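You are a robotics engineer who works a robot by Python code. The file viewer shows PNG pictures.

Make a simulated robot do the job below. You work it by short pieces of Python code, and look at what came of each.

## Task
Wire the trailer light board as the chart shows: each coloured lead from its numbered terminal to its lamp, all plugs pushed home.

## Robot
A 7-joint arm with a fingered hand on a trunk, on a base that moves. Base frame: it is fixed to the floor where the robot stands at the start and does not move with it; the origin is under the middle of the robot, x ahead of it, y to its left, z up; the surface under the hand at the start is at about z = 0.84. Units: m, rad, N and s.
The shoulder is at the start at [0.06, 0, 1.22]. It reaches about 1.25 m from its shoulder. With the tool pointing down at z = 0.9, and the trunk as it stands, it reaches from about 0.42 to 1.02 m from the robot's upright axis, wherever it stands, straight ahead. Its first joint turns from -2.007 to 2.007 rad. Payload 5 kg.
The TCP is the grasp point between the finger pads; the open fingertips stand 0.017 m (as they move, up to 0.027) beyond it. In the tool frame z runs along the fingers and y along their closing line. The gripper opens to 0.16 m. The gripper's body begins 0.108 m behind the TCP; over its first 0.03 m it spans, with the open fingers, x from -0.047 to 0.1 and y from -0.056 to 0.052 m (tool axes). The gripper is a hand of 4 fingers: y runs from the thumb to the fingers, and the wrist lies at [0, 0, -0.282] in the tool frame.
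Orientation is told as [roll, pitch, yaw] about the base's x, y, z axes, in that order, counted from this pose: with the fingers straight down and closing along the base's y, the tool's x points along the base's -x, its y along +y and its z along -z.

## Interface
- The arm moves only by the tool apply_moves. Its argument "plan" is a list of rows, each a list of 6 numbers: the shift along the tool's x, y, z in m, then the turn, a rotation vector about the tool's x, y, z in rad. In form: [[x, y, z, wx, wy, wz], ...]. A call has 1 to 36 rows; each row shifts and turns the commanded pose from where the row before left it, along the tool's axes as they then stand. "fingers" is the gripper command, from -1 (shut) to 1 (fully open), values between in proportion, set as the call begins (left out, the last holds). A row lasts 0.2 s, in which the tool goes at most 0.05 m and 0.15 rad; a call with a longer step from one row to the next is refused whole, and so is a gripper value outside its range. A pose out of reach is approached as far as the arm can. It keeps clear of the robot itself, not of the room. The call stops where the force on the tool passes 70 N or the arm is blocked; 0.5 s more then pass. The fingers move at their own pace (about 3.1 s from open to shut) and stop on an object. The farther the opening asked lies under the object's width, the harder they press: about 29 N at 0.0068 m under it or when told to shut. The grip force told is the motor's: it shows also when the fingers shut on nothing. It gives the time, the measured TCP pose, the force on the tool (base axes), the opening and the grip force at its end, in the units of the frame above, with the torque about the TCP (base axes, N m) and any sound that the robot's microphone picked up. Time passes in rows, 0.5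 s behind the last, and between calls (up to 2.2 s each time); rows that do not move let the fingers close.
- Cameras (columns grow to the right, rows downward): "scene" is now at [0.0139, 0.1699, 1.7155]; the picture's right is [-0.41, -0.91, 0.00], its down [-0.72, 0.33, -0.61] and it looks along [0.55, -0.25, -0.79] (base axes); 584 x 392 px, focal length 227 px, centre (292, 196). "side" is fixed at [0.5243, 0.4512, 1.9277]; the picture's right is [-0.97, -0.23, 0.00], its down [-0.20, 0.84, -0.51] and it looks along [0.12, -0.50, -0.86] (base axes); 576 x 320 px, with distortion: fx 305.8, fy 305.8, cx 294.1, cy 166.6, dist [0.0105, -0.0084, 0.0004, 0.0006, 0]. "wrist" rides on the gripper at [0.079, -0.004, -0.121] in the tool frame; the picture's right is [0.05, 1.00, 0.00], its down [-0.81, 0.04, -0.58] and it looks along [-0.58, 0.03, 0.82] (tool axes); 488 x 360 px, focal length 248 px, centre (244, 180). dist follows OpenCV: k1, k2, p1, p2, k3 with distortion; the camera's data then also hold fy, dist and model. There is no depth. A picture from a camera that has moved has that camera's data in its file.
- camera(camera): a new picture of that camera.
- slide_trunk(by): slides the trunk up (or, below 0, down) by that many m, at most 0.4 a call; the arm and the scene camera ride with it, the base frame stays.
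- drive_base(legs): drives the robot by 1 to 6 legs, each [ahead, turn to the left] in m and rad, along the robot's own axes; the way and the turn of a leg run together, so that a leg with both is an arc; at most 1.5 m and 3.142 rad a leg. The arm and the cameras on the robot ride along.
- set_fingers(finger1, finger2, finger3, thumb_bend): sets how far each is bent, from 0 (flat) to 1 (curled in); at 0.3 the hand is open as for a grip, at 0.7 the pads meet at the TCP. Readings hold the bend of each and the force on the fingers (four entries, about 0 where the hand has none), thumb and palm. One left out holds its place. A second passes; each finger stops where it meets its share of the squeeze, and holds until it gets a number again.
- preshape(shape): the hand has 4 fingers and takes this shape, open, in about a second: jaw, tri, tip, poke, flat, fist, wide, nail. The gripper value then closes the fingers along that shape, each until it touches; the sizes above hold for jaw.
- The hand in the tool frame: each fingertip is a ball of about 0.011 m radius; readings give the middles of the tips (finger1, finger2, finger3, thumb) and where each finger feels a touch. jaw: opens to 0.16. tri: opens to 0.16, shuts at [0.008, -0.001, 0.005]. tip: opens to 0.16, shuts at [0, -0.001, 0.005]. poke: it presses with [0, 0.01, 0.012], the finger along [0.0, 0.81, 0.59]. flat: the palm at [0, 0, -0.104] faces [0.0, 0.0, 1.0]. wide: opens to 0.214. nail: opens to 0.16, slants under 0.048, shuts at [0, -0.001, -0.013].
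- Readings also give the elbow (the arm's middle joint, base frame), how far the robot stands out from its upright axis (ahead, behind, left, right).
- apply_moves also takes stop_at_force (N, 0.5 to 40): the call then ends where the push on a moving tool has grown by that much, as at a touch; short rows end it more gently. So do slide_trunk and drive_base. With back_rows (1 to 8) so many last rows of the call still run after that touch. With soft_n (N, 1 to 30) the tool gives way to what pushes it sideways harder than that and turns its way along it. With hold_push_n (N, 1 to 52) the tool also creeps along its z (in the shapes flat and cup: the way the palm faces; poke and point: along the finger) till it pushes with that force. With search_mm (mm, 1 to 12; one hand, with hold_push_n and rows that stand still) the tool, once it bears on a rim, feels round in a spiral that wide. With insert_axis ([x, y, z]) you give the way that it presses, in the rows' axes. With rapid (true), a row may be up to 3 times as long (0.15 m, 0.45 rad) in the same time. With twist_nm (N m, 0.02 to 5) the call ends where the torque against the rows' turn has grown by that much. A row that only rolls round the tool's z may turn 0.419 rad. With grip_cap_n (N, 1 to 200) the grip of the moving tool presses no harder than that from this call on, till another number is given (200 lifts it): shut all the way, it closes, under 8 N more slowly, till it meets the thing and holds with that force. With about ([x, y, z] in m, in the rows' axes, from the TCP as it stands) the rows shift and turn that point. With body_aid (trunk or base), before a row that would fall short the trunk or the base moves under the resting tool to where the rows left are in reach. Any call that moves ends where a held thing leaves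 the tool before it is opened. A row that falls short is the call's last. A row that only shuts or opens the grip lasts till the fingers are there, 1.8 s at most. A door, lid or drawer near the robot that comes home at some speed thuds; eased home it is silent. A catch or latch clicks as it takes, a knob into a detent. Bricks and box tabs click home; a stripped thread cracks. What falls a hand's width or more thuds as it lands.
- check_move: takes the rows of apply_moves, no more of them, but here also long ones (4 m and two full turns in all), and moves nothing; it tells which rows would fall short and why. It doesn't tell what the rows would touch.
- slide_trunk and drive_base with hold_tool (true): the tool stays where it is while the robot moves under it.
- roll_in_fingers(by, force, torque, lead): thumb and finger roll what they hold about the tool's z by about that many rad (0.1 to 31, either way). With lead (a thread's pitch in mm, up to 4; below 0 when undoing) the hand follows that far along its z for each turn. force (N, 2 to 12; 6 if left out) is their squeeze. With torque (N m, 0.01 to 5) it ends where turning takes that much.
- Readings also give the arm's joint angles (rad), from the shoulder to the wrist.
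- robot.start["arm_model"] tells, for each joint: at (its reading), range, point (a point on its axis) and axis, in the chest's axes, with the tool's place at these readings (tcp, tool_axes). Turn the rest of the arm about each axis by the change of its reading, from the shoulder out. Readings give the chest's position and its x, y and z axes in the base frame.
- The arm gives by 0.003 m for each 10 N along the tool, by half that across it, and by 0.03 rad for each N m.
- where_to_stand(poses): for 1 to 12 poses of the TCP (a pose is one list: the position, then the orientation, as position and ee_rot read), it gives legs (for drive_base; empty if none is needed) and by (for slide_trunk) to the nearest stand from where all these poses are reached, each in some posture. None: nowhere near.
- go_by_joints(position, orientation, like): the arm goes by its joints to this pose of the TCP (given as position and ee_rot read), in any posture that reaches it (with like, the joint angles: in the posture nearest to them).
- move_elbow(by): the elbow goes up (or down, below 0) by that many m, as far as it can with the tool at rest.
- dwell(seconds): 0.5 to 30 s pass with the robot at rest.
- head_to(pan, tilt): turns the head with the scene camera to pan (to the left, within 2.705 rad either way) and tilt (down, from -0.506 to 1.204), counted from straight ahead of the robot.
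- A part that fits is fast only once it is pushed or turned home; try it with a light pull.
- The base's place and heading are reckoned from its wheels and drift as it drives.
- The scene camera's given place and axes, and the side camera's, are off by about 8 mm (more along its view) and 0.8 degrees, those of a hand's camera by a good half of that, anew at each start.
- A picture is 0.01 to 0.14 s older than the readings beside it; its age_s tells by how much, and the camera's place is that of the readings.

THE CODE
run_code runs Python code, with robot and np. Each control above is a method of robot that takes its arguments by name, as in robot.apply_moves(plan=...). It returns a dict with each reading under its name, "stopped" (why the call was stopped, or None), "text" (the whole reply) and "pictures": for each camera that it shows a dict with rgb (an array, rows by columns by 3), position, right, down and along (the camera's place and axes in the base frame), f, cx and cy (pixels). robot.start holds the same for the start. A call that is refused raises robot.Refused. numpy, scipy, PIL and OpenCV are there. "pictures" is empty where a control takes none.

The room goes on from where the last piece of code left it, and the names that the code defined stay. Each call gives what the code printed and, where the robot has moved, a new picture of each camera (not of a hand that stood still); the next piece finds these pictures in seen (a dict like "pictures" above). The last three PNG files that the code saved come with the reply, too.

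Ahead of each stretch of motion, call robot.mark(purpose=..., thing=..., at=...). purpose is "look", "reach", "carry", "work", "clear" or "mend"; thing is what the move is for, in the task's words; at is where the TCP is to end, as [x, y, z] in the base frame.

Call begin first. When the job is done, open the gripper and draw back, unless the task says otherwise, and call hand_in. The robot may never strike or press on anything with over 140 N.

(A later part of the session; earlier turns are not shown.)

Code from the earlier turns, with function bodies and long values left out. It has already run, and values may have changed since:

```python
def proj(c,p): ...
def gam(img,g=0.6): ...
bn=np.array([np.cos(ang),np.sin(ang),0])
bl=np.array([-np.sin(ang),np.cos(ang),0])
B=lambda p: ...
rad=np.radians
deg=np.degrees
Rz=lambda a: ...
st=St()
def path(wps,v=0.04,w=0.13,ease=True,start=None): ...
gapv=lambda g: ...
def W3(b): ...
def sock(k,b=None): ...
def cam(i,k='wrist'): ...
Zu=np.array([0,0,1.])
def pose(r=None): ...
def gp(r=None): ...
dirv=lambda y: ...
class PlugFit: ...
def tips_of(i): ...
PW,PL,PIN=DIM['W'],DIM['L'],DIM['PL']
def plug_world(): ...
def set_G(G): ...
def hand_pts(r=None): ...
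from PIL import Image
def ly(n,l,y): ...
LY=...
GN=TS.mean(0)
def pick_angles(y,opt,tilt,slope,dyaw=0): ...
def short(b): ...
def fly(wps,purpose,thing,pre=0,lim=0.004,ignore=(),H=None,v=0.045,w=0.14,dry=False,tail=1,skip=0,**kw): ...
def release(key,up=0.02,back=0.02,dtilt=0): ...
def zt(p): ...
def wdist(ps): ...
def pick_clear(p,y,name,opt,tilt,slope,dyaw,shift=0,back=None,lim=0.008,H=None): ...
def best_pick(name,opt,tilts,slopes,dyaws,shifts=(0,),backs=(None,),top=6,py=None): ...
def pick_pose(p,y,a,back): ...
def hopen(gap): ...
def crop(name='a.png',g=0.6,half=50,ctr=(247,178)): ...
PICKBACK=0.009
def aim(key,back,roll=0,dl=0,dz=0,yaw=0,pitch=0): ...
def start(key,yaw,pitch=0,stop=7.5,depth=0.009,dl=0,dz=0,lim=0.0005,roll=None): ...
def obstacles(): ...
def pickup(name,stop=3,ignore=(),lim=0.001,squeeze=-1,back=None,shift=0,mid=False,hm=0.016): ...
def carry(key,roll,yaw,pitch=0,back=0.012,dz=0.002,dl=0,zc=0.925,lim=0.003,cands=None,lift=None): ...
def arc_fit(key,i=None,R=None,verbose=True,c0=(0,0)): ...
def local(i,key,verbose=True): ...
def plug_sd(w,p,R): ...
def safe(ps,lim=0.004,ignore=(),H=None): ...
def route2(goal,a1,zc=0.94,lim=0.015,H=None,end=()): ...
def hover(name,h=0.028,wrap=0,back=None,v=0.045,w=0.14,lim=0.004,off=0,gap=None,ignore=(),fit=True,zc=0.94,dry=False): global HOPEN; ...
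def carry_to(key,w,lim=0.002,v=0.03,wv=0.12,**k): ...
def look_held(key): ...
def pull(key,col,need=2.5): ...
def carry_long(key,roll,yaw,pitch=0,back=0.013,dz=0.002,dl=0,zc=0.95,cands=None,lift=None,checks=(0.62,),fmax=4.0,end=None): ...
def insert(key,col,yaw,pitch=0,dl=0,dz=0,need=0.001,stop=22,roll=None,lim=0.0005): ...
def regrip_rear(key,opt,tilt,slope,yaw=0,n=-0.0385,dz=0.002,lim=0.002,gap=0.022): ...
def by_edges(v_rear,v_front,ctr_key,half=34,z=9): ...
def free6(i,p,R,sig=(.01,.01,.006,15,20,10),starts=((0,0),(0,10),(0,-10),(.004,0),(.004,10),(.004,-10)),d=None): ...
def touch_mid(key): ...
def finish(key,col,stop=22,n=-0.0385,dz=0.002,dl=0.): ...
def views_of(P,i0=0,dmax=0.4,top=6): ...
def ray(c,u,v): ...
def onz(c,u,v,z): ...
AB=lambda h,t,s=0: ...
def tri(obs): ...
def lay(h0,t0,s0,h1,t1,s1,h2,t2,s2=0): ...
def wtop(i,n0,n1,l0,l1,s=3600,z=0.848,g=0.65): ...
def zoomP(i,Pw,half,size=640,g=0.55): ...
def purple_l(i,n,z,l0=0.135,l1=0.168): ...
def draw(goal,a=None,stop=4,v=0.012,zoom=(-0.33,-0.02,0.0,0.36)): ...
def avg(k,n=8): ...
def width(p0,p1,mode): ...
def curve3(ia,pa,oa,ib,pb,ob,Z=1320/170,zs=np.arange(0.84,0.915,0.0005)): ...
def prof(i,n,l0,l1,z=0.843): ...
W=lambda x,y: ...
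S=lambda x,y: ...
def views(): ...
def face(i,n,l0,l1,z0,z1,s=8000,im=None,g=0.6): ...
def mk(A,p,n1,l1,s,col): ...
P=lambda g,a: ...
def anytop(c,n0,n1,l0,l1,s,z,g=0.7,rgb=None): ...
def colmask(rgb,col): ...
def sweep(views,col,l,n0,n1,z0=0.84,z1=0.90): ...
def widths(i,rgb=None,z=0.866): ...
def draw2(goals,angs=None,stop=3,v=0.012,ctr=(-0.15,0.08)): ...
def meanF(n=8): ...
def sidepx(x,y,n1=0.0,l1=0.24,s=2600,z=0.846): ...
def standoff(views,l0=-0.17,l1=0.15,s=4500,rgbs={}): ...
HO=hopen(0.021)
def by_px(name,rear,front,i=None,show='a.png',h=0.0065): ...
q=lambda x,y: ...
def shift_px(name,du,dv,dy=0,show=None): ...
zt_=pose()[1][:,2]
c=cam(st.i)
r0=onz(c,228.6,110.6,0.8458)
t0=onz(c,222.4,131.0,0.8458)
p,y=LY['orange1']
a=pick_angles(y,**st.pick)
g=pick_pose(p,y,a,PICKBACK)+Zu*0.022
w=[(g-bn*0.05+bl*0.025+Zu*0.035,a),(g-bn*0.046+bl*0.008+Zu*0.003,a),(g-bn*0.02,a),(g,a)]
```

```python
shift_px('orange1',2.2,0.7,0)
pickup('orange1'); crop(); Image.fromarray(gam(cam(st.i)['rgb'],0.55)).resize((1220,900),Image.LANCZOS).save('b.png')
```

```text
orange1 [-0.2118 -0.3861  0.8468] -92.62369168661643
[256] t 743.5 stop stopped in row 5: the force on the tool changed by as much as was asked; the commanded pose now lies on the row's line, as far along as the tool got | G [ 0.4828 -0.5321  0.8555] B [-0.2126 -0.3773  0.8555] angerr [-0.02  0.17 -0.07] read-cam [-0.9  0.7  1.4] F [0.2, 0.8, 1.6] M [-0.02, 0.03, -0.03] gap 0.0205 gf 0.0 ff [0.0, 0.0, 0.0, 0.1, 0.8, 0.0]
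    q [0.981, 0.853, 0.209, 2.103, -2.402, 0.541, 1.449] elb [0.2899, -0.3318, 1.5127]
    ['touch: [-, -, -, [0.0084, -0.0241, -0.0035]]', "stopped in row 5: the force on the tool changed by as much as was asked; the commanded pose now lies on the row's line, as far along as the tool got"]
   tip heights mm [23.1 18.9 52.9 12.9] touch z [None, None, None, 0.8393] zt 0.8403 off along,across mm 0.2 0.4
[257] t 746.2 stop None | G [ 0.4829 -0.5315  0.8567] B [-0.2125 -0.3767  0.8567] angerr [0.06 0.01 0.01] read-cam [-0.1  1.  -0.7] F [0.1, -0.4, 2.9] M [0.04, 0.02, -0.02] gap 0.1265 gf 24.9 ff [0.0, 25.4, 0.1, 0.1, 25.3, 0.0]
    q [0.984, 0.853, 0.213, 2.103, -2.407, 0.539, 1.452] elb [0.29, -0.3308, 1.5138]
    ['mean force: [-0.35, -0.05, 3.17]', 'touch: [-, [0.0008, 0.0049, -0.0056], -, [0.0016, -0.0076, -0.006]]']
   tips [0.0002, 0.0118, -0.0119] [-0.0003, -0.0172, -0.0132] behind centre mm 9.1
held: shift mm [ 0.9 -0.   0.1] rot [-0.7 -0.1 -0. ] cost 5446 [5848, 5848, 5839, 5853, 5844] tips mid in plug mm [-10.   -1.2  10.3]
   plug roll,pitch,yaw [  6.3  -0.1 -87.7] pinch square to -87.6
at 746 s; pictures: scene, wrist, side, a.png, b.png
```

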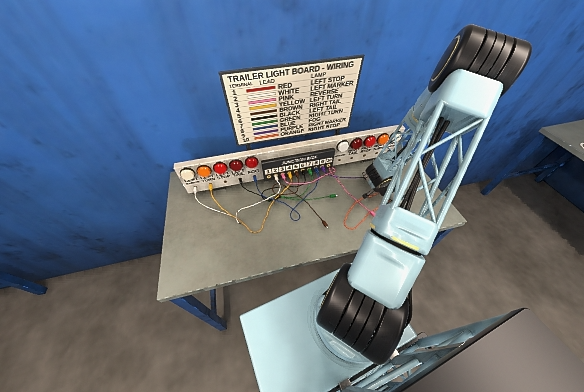

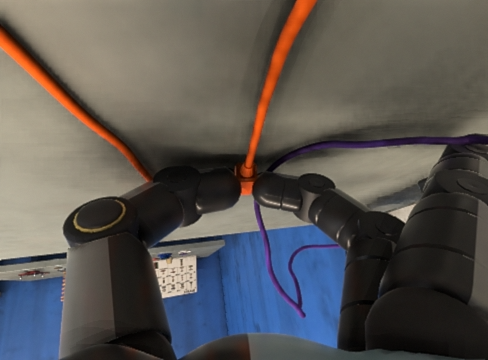

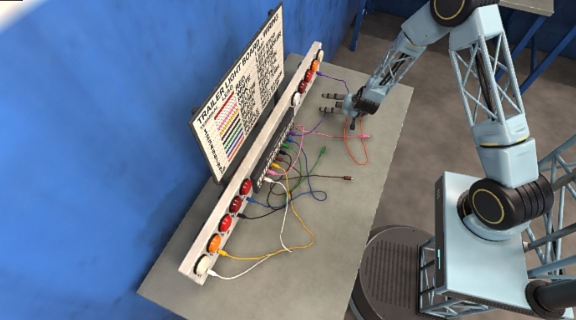

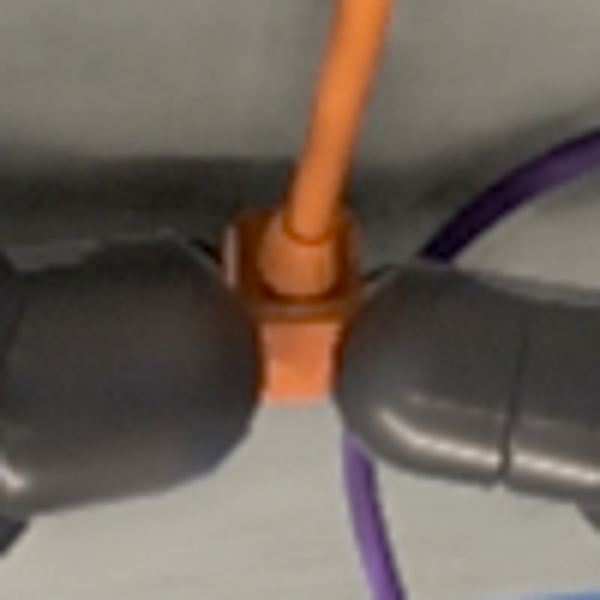

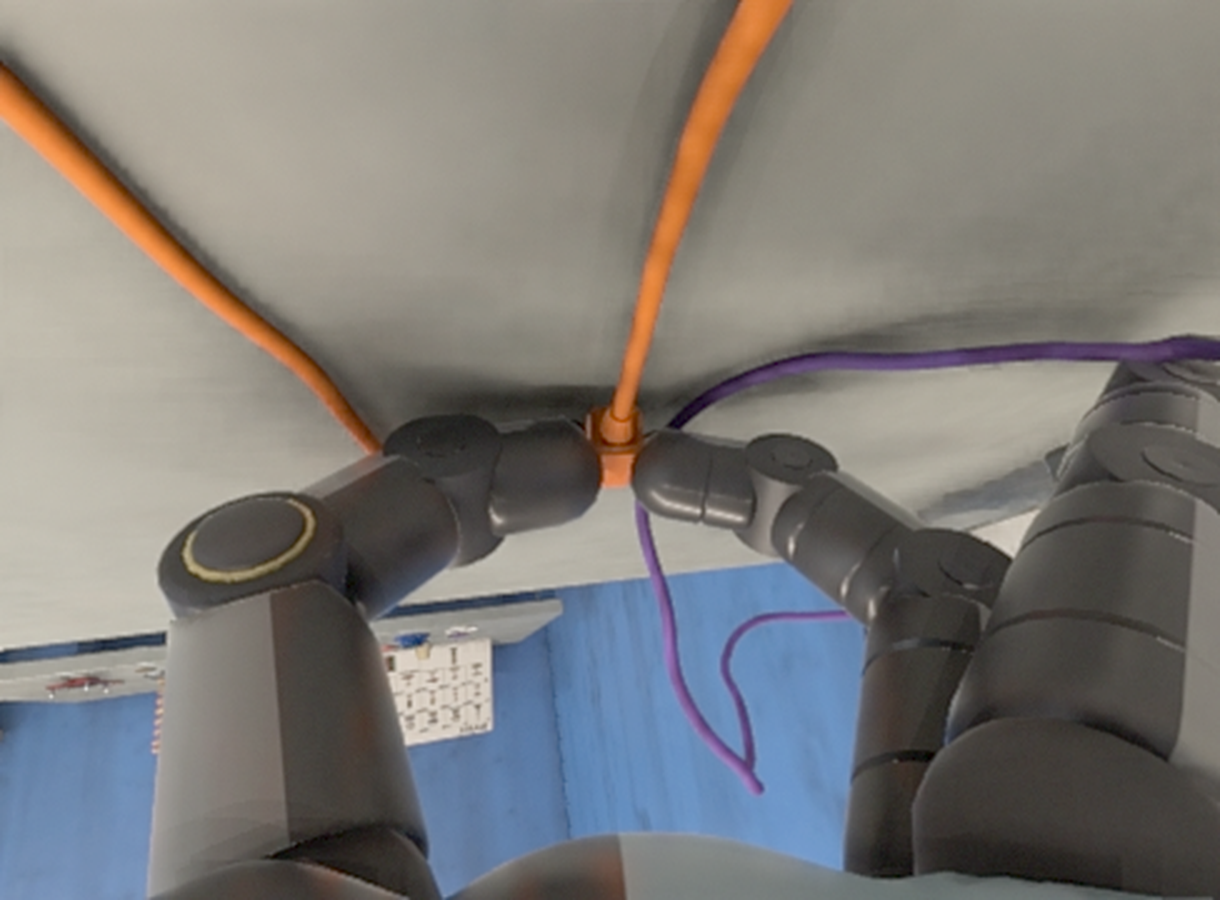

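```python
sd=avg('side',6); sc=avg('scene',6)
Image.fromarray(gam(sd,0.65)).resize((1200,1200),Image.LANCZOS,box=(280,110,320,150)).save('b.png')
Image.fromarray(gam(sc,0.65)).resize((1200,1200),Image.LANCZOS,box=(310,152,350,192)).save('c.png')
print(proj(cam(st.i,'side'),sock(10)),proj(cam(st.i,'scene'),sock(10)),proj(cam(st.i,'side'),sock(9)-bn*0.0365),proj(cam(st.i,'scene'),sock(9)-bn*0.0365))
```

```text
[292.0466 126.8639] [328.4474 165.4512] [296.8704 135.4905] [324.4926 171.7101]
at 746 s; pictures: b.png, c.png
```

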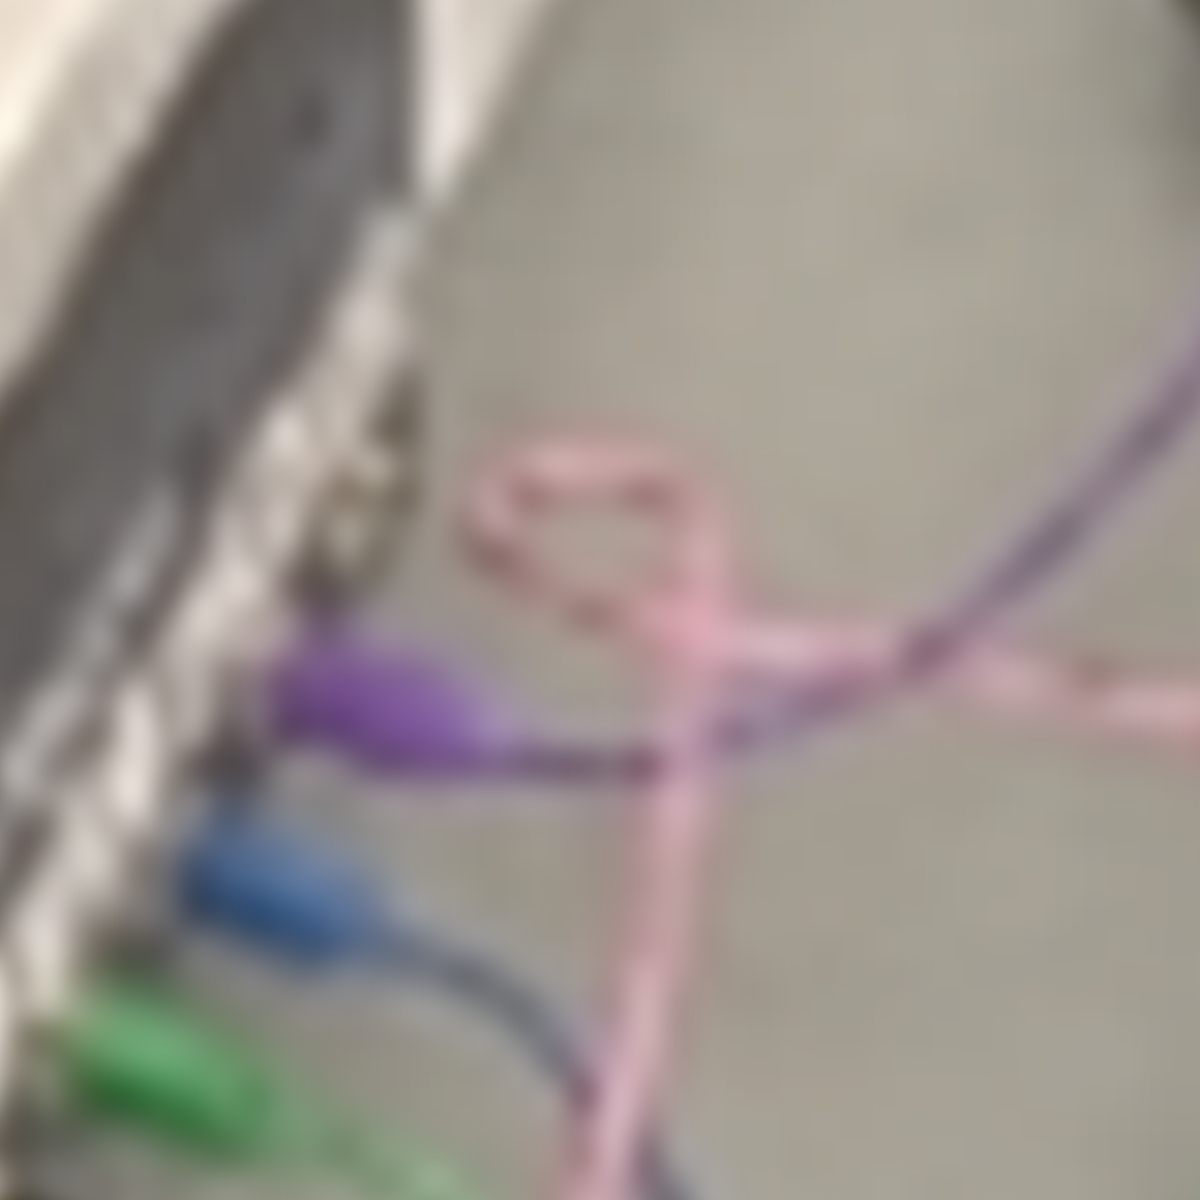

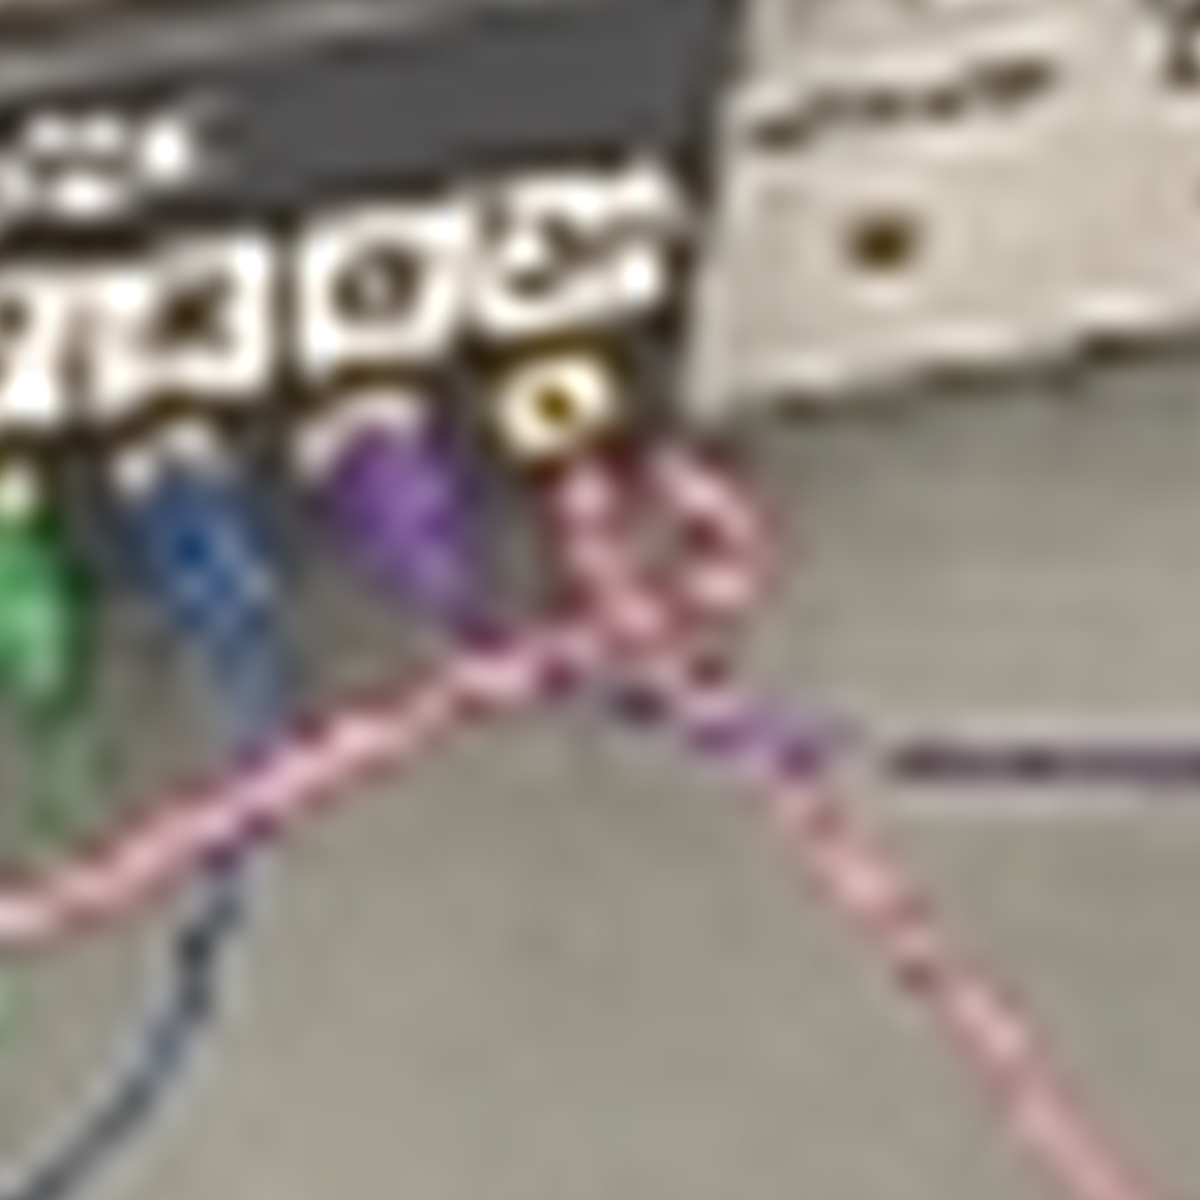

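```python
for nm,s_,c_ in [('boot9',(505,760),(435,590)),('apex',(490,500),(630,455)),('right',(640,465),(755,545)),('cross',(690,625),(640,620)),('on purple',(685,750),(500,665))]:
    p=tri([('side',280+s_[0]/30,110+s_[1]/30),('scene',310+c_[0]/30,152+c_[1]/30)]); print(nm,B(p))
```

```text
boot9 [-0.0582 -0.1193  0.8947]
apex [-0.0389 -0.16    0.8966]
right [-0.0545 -0.1788  0.8877]
cross [-0.0738 -0.1496  0.896 ]
on purple [-0.0842 -0.1214  0.9048]
at 746 s; pictures: none, as the robot has not moved
```

```python
st.thing='orange lead'; g,a=aim(10,0.007,roll=16,yaw=4.5,dz=0.002); cur=gp(); print(a)
w=[(cur+Zu*0.035+bl*0.018-bn*0.004,st.a.copy()),(W3([-0.135,-0.29,0.945]),st.a*0.5+a*0.5),(g-bn*0.016+Zu*0.038-bl*0.012,a),(g-bn*0.001+Zu*0.018,a),(g,a)]
ps=path(w,0.035,0.12); print(short(safe(ps[3:],0.008)),wdist(ps))
fly(w,'carry',st.thing,skip=3,v=0.035,w=0.12,tail=2,lim=0.002); look_held(10)
Image.fromarray(gam(cam(st.i)['rgb'],0.55)).resize((1220,900),Image.LANCZOS,box=(120,90,364,270)).save('b.png')
```

```text
[-4.576  34.0011 17.7017  3.    ]
{} 0.49398853678840665
[258] t 750.4 stop None | G [ 0.7013 -0.3435  0.894 ] B [-0.0295 -0.1542  0.894 ] angerr [-0.04  0.07 -0.18] read-cam [0.3 0.8 0.3] F [0.1, -1.2, 0.6] M [0.02, -0.01, -0.03] gap 0.1272 gf 24.5 ff [0.0, 24.8, 0.0, 0.0, 23.7, 0.0]
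    q [1.257, 0.97, 0.667, 1.932, -2.452, -0.195, 0.173] elb [0.2193, -0.4004, 1.4714]
    ['mean force: [0.33, 0.19, -0.07]', 'touch: [-, [0.0013, 0.0059, -0.0051], -, [0.0011, -0.0092, -0.0045]]']
   arc 10 l,z mm [-1.1 -0.6] R 9.7 inliers 10 of 12
held: shift mm [-0.5 -0.  -0.4] rot [ 0.8 -1.6  0.1] cost 4740 [5386, 5382, 5372] tips mid in plug mm [-9.3 -1.1 10.7]
pin tip from 10: n -7.8 l -0.1 z 0.5 mm; roll,pitch,yaw [16.7 -1.4  3.9]
at 750 s; pictures: scene, wrist, side, a.png, b.png
```

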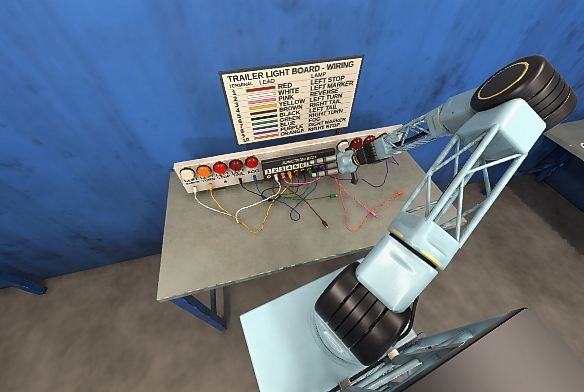

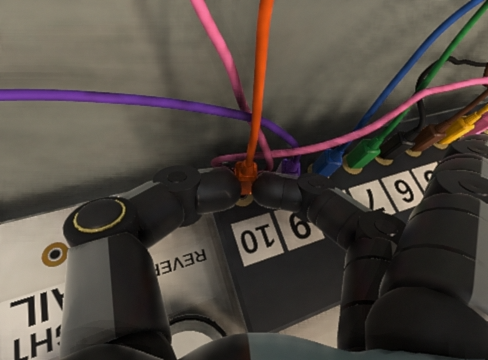

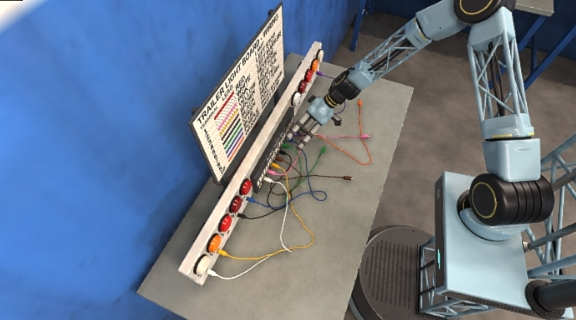

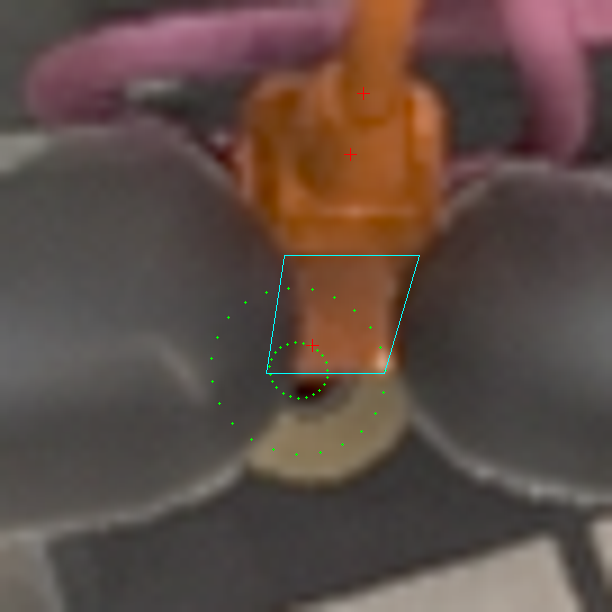

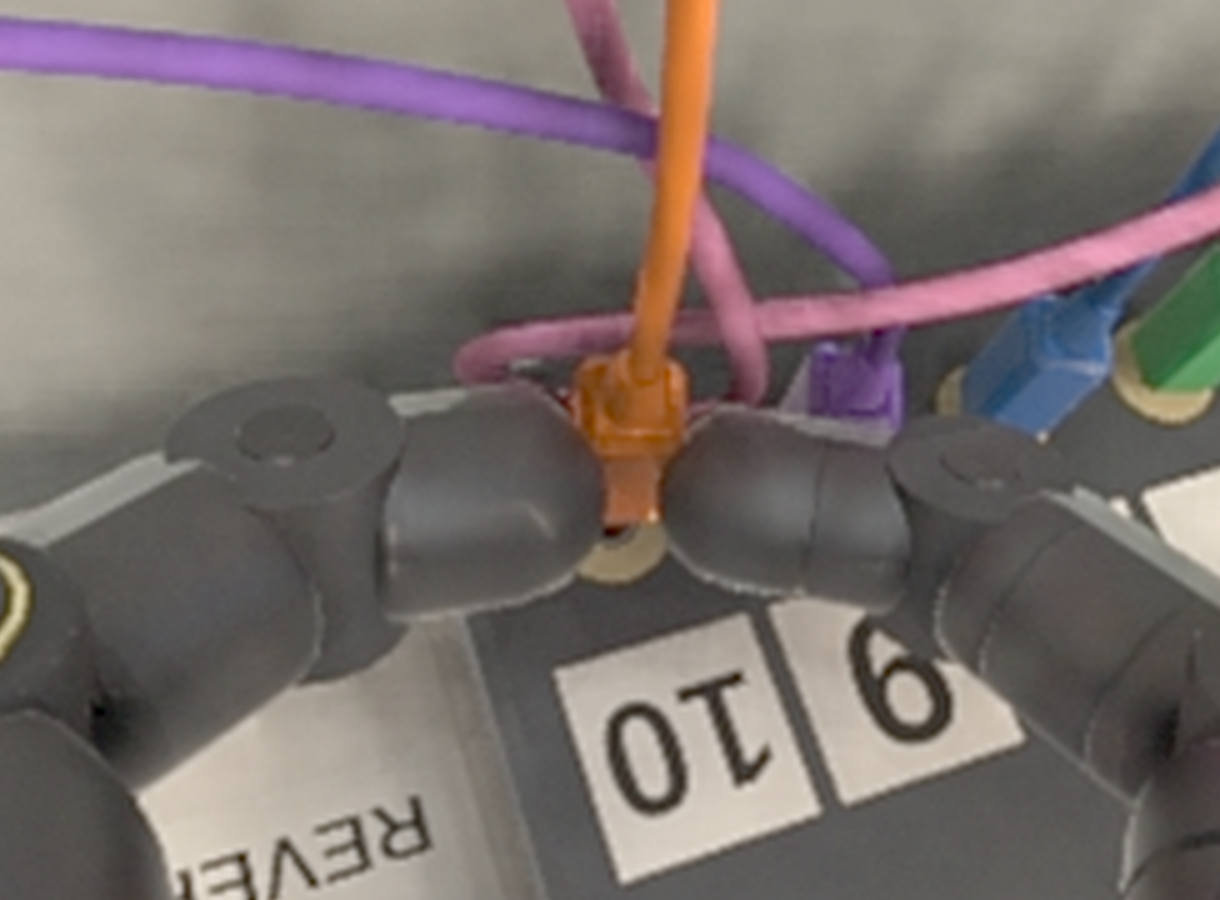

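```python
st.soff=-bl*0.0006-Zu*0.0005
start(10,yaw=4.5,roll=16)
```

```text
[259] t 752.5 stop stopped in row 8: the force on the tool changed by as much as was asked; the commanded pose now lies on the row's line, as far along as the tool got | G [ 0.7124 -0.3444  0.8965] B [-0.0184 -0.1532  0.8965] angerr [-0.06 -0.1   0.15] read-cam [-1.3 -0.1 -0.2] F [-1.7, -1.0, 0.0] M [0.0, 0.03, -0.03] gap 0.1271 gf 23.8 ff [0.0, 24.5, 0.1, 0.0, 23.4, 0.0]
    q [1.185, 0.939, 0.604, 1.899, -2.449, -0.237, 0.206] elb [0.2418, -0.3835, 1.4843]
    ['touch: [-, [0.0004, 0.0047, -0.0043], -, [-0.0009, -0.0094, -0.0035]]', "stopped in row 8: the force on the tool changed by as much as was asked; the commanded pose now lies on the row's line, as far along as the tool got"]
   arc: too few points 4
   socket offset from 1 neighbours [-0.2 -0.2]
pin tip from 10: n 3.7 l 0.0 z 2.1 mm; roll,pitch,yaw [15.9 -0.1  4.6]
at 753 s; pictures: scene, wrist, side, a.png
```

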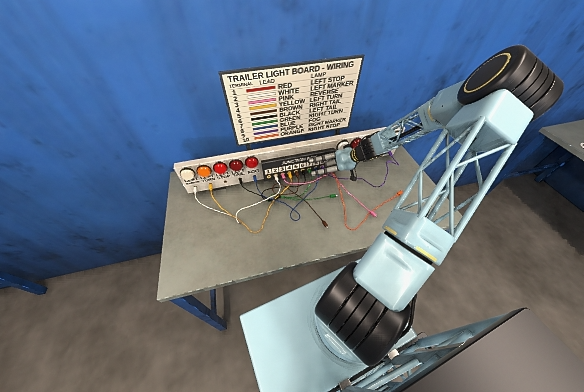

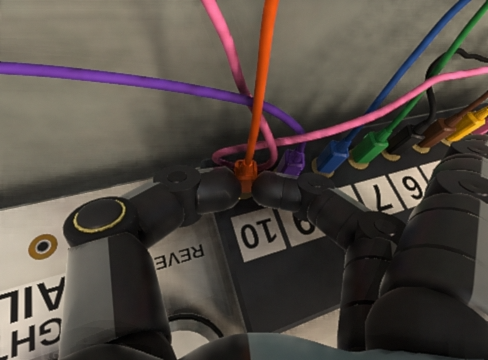

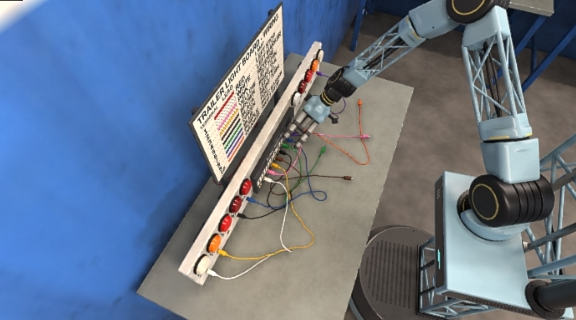

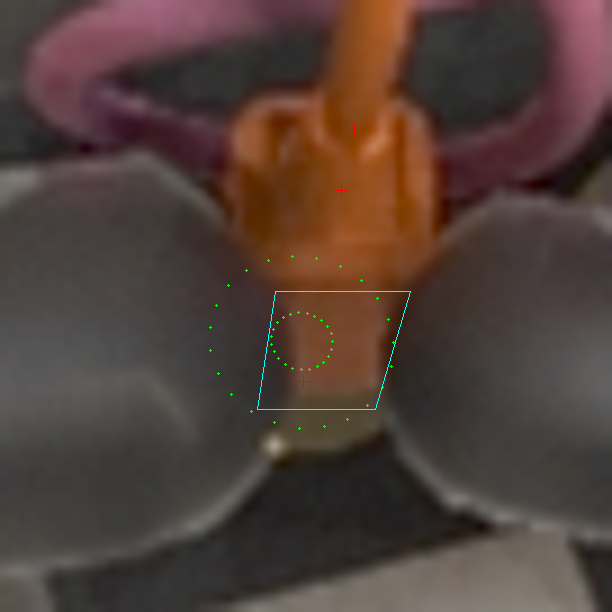

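```python
regrip_rear(10,'A',40,24,yaw=1.5,dz=0.0045,lim=0.001)
Image.fromarray(gam(cam(st.i)['rgb'],0.55)).resize((1220,900),Image.LANCZOS,box=(150,100,334,236)).save('b.png')
```

```text
[260] t 755.6 stop None | G [ 0.6706 -0.3392  0.8987] B [-0.0604 -0.1552  0.8987] angerr [ 0.12  0.11 -0.05] read-cam [0.7 0.5 0.8] F [0.8, -0.1, 0.4] M [0.05, 0.02, -0.01] gap 0.0216 gf 0.0 ff [0.1, 0.1, 0.0, 0.1, 0.0, 0.0]
    q [1.431, 1.134, 0.848, 1.955, -2.395, -0.117, 0.066] elb [0.1574, -0.4563, 1.4002]
   arc: too few points 0
   socket offset from 1 neighbours [-0.  -0.2]
   tips [[-39.2, 18.4, 14.2], [-37.7, -22.0, -5.2]]
at 756 s; pictures: scene, wrist, side, a.png, b.png
```

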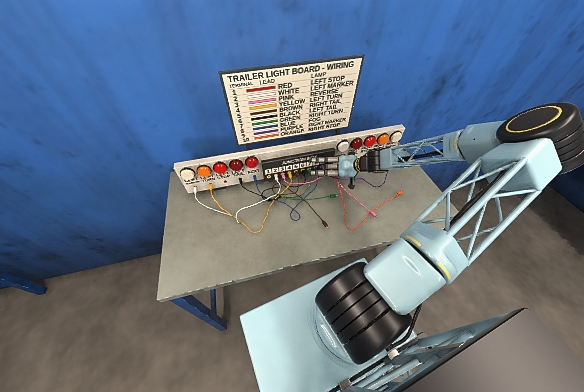

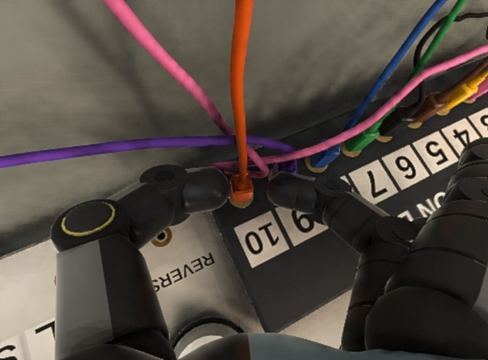

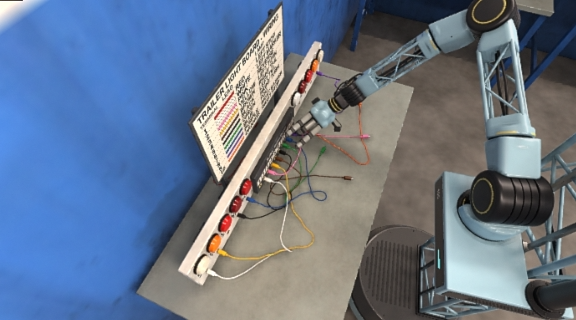

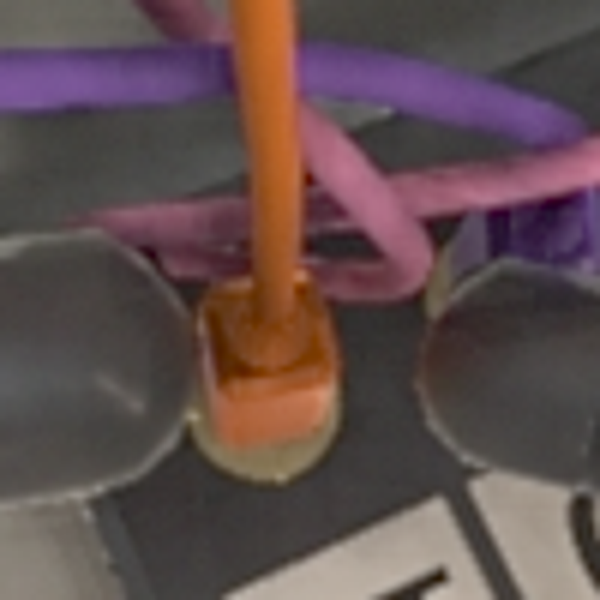

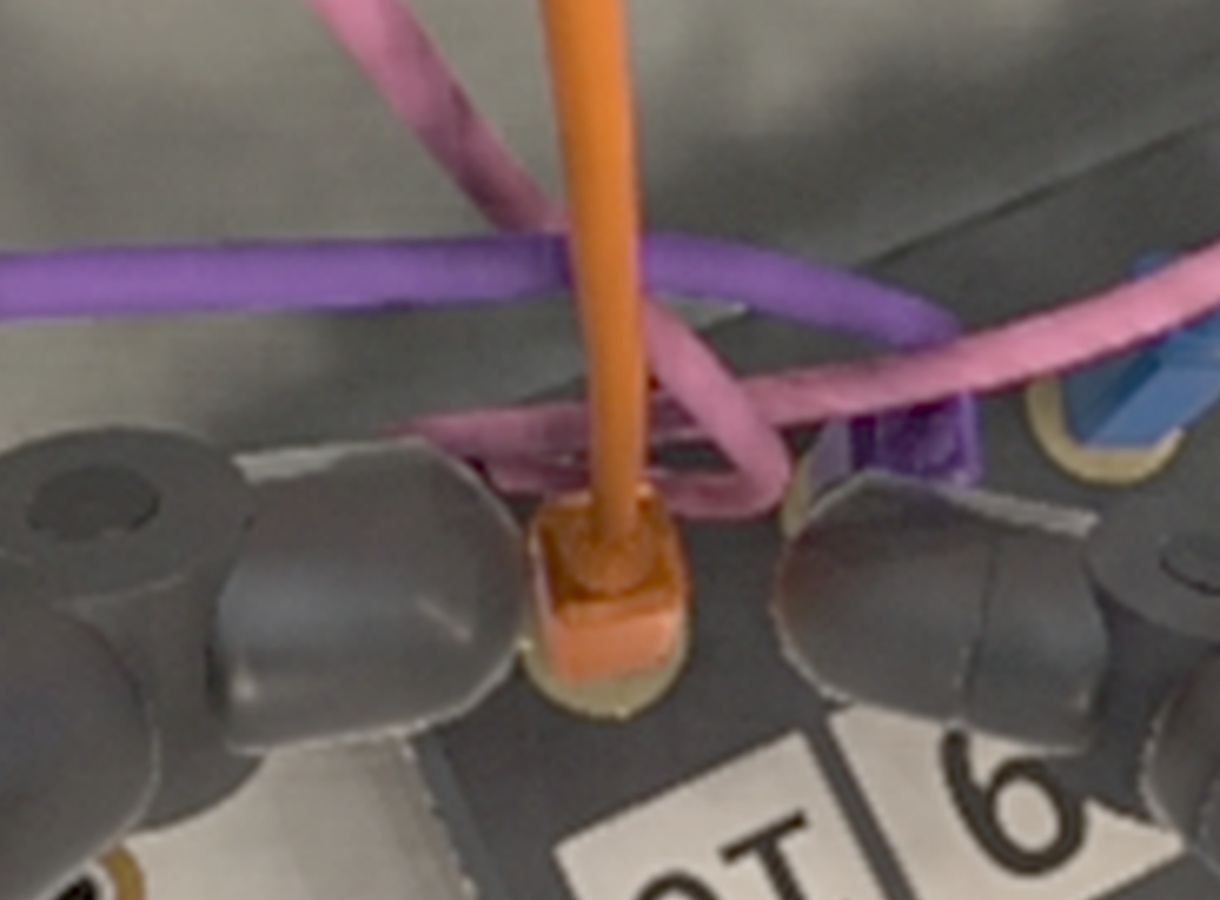

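```python
finish(10,'orange',dz=0.0025,dl=-0.001)
```

```text
trim mm [-0.1 -1.  -2.6]
   squeeze 29.0 [0.07, 0.74, 0.1, 0.59]
[261] t 757.8 stop None | G [ 0.6707 -0.3391  0.896 ] B [-0.0604 -0.1551  0.896 ] angerr [0.13 0.01 0.02] read-cam [-0.6 -0.7  2. ] F [-0.4, 0.8, -0.2] M [-0.01, 0.01, 0.01] gap 0.1316 gf 23.2 ff [0.0, 22.8, 0.0, 0.1, 22.9, 0.1]
    q [1.431, 1.138, 0.845, 1.953, -2.396, -0.119, 0.063] elb [0.156, -0.4561, 1.4023]
    ['mean force: [-0.34, 0.21, 0.53]', 'touch: [-, [-0.0067, 0.0043, -0.0049], -, [-0.0009, -0.0089, -0.0048]]']
   pinch at [-30.6  -0.5  -0.8] centring [0.4 1. ]
[262] t 760.0 stop stopped in row 8: the force on the tool changed by as much as was asked; the commanded pose now lies on the row's line, as far along as the tool got | G [ 0.6761 -0.3401  0.8966] B [-0.0549 -0.1552  0.8966] angerr [ 0.04 -0.17 -0.11] read-cam [ 0.4  0.4 -0.7] F [-7.1, 1.3, 0.5] M [-0.02, -0.04, -0.06] gap 0.1314 gf 27.3 ff [0.0, 27.2, 0.0, 0.1, 26.8, 0.0]
    q [1.421, 1.14, 0.843, 1.941, -2.382, -0.119, 0.056] elb [0.1634, -0.4567, 1.4012]
    ['touch: [-, [-0.0045, 0.0056, -0.0056], -, [-0.0023, -0.0076, -0.006]]', 'heard: snap', "stopped in row 8: the force on the tool changed by as much as was asked; the commanded pose now lies on the row's line, as far along as the tool got"]
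   moved n,l,z mm [ 5.5 -0.1  0.6] SNAP
[263] t 760.9 stop None | G [ 0.6746 -0.34    0.897 ] B [-0.0564 -0.1553  0.897 ] angerr [ 0.11  0.02 -0.02] read-cam [ 1.1 -0.8  1.5] F [4.2, -1.5, 1.0] M [0.01, 0.01, 0.01] gap 0.1314 gf 22.9 ff [0.1, 22.5, 0.1, 0.0, 22.0, 0.1]
    q [1.422, 1.136, 0.841, 1.944, -2.381, -0.122, 0.054] elb [0.1612, -0.4545, 1.4026]
    ['mean force: [4.5, -0.84, 1.27]', 'touch: [-, [-0.0025, 0.0055, -0.0051], -, [-0.0035, -0.0075, -0.0038]]']
   pull N 4.4 hand came back mm 1.5
at 761 s; pictures: scene, wrist, side, a.png
```

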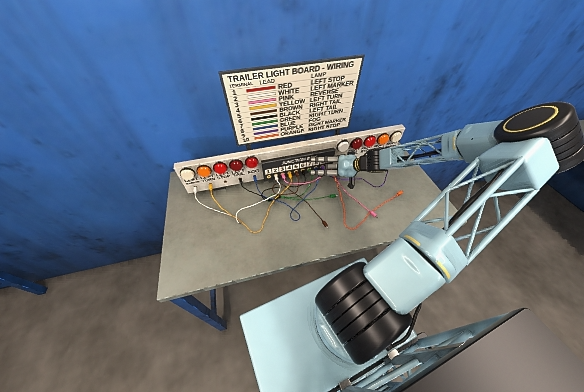

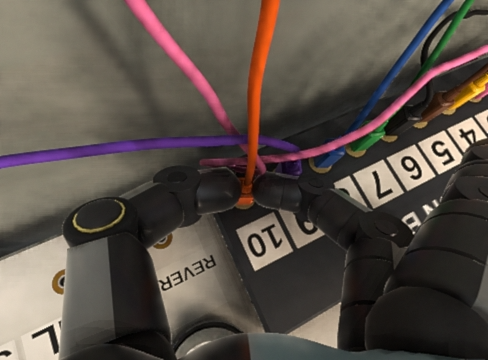

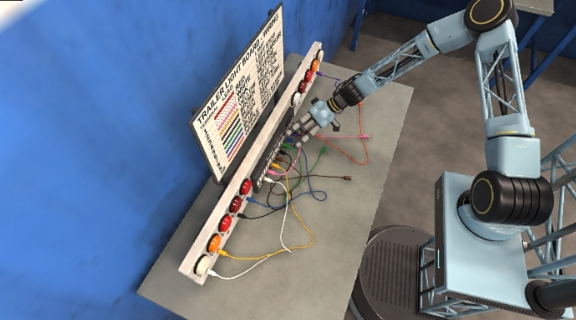

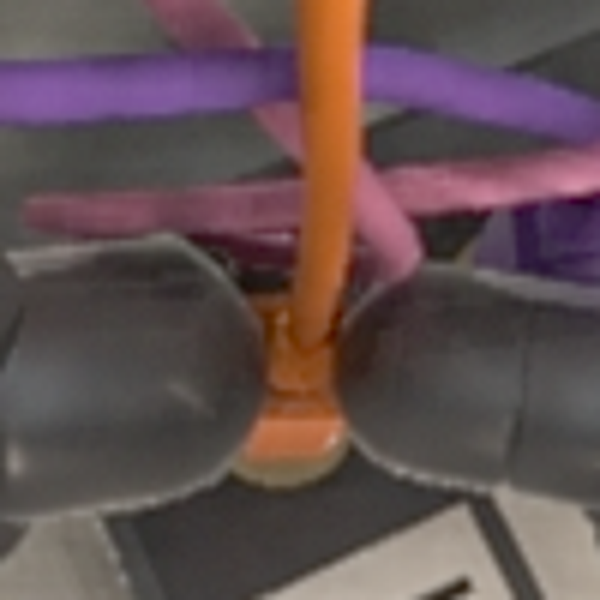

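```python
release(10); HOPEN=hand_pts()
sd=avg('side',6)
Image.fromarray(anytop(cam(st.i,'side'),-0.42,0.02,-0.52,0.14,2100,0.846,g=0.8,rgb=sd)).save('b.png')
Image.fromarray(gam(avg('scene',4),0.7)).resize((1400,1000),Image.LANCZOS,box=(290,155,416,245)).save('c.png')
```

```text
[264] t 762.6 stop None | G [ 0.6523 -0.3361  0.9168] B [-0.079  -0.1553  0.9168] angerr [ 0.09 -0.05 -0.12] read-cam [-0.5  0.6  0.3] F [0.2, 0.1, -0.5] M [0.04, -0.04, -0.01] gap 0.0252 gf 0.0 ff [0.0, 0.0, 0.0, 0.1, 0.0, 0.0]
    q [1.47, 1.093, 0.862, 2.005, -2.367, -0.122, 0.045] elb [0.1404, -0.4486, 1.4226]
at 763 s; pictures: scene, wrist, side, b.png, c.png
```

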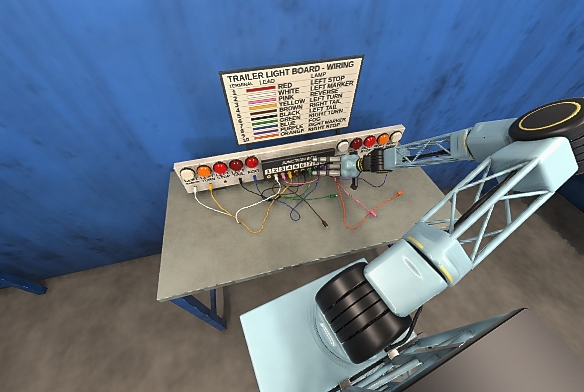

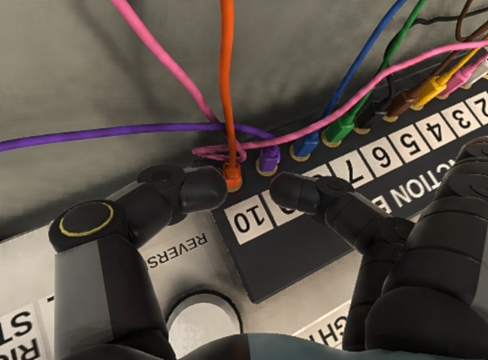

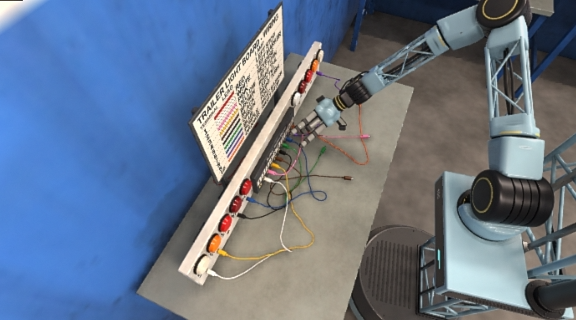

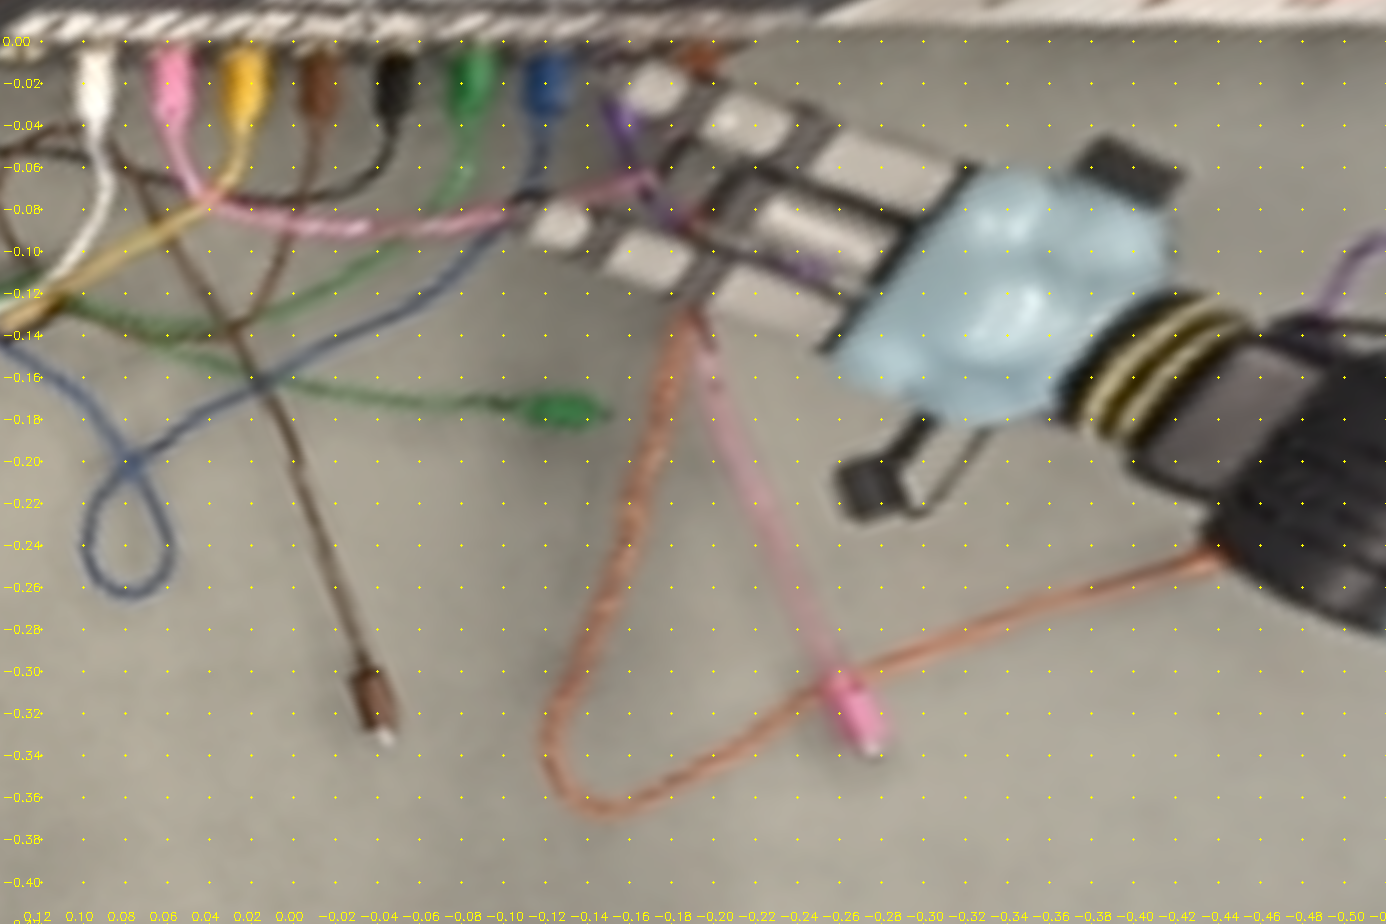

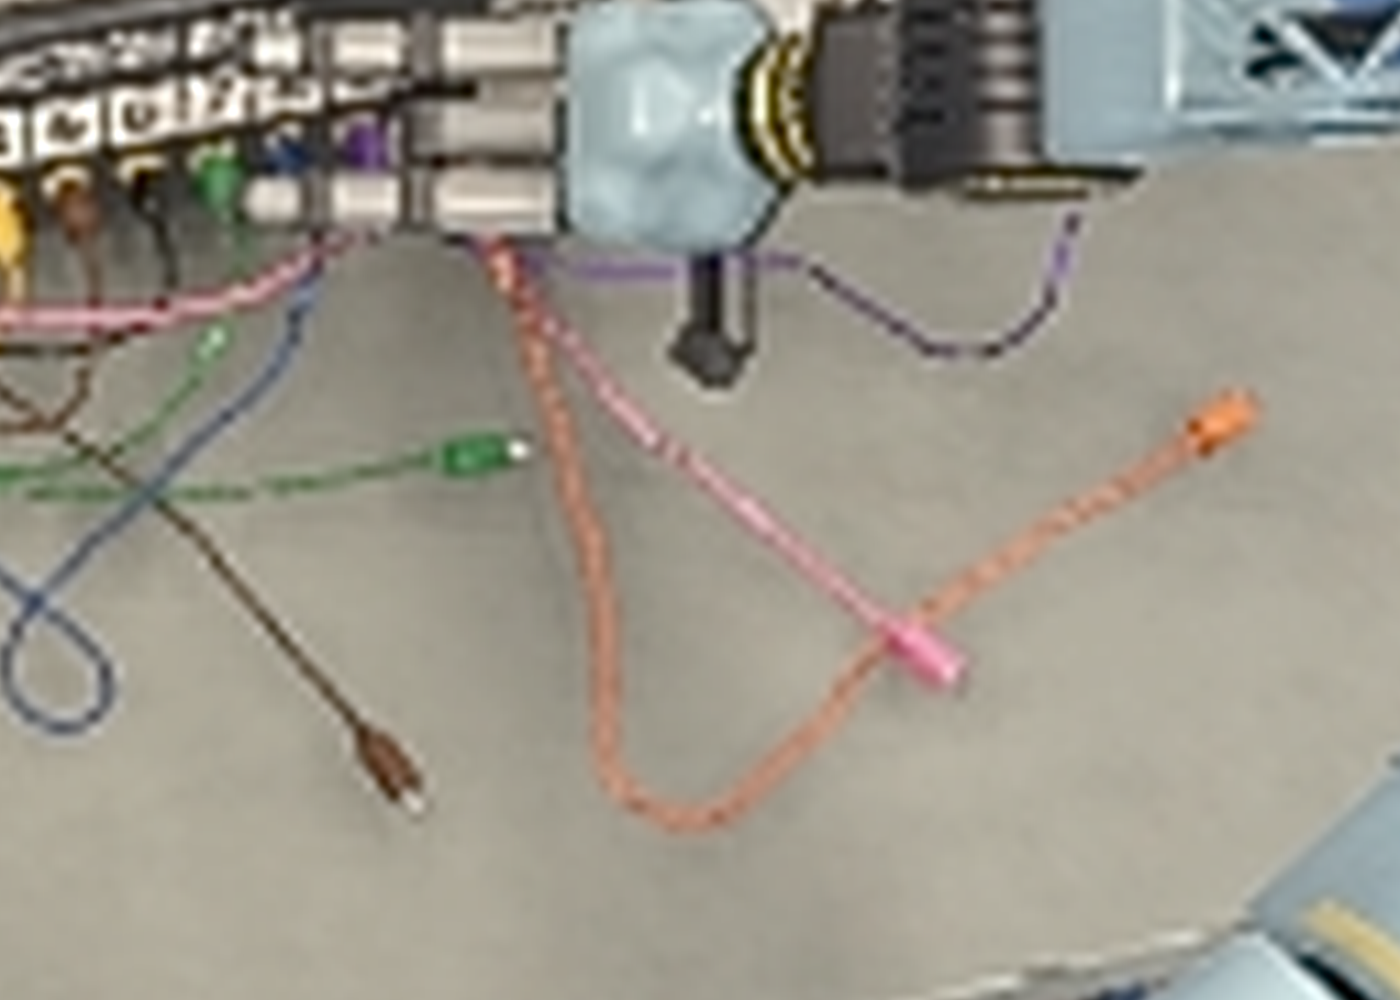

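```python
st.thing='pink lead'; LY['pink1']=ly(-0.324,-0.264,195); LY['pink1'][0][2]=zt(LY['pink1'][0])+0.0065
st.pick=dict(opt='B',tilt=37,slope=7,dyaw=-22); HOPEN=HO
print(short(pick_clear(*LY['pink1'],'pink1',**st.pick)))
hover('pink1',h=0.035,gap=0.021,fit=False,zc=0.95)
p,y=LY['pink1']; PlugFit(st.i,p,Rz(rad(y)),tips_of(st.i),half=45).show(p,Rz(rad(y)),'a.png',g=0.6); print(proj(cam(st.i),p))
```

```text
{}
tool yaw -7.0 -> -8.0
via (0.5, 0.5, 0) wrist dist 0.593 {}
[265] t 765.6 stop None | G [ 0.4041 -0.3999  0.8917] B [-0.3127 -0.2606  0.8917] angerr [-0.35  0.01  0.11] read-cam [-0.6  0.8  0.5] F [-0.4, 0.0, 0.5] M [0.02, -0.01, -0.01] gap 0.021 gf 0.0 ff [0.0, 0.0, 0.0, 0.0, 0.0, 0.0]
    q [0.297, 1.035, -0.623, 1.733, -2.855, -1.155, 0.642] elb [0.4782, -0.1551, 1.4417]
    ['mean force: [-0.1, -0.18, 0.04]']
[230.6604 174.5752]
at 766 s; pictures: scene, wrist, side, a.png
```

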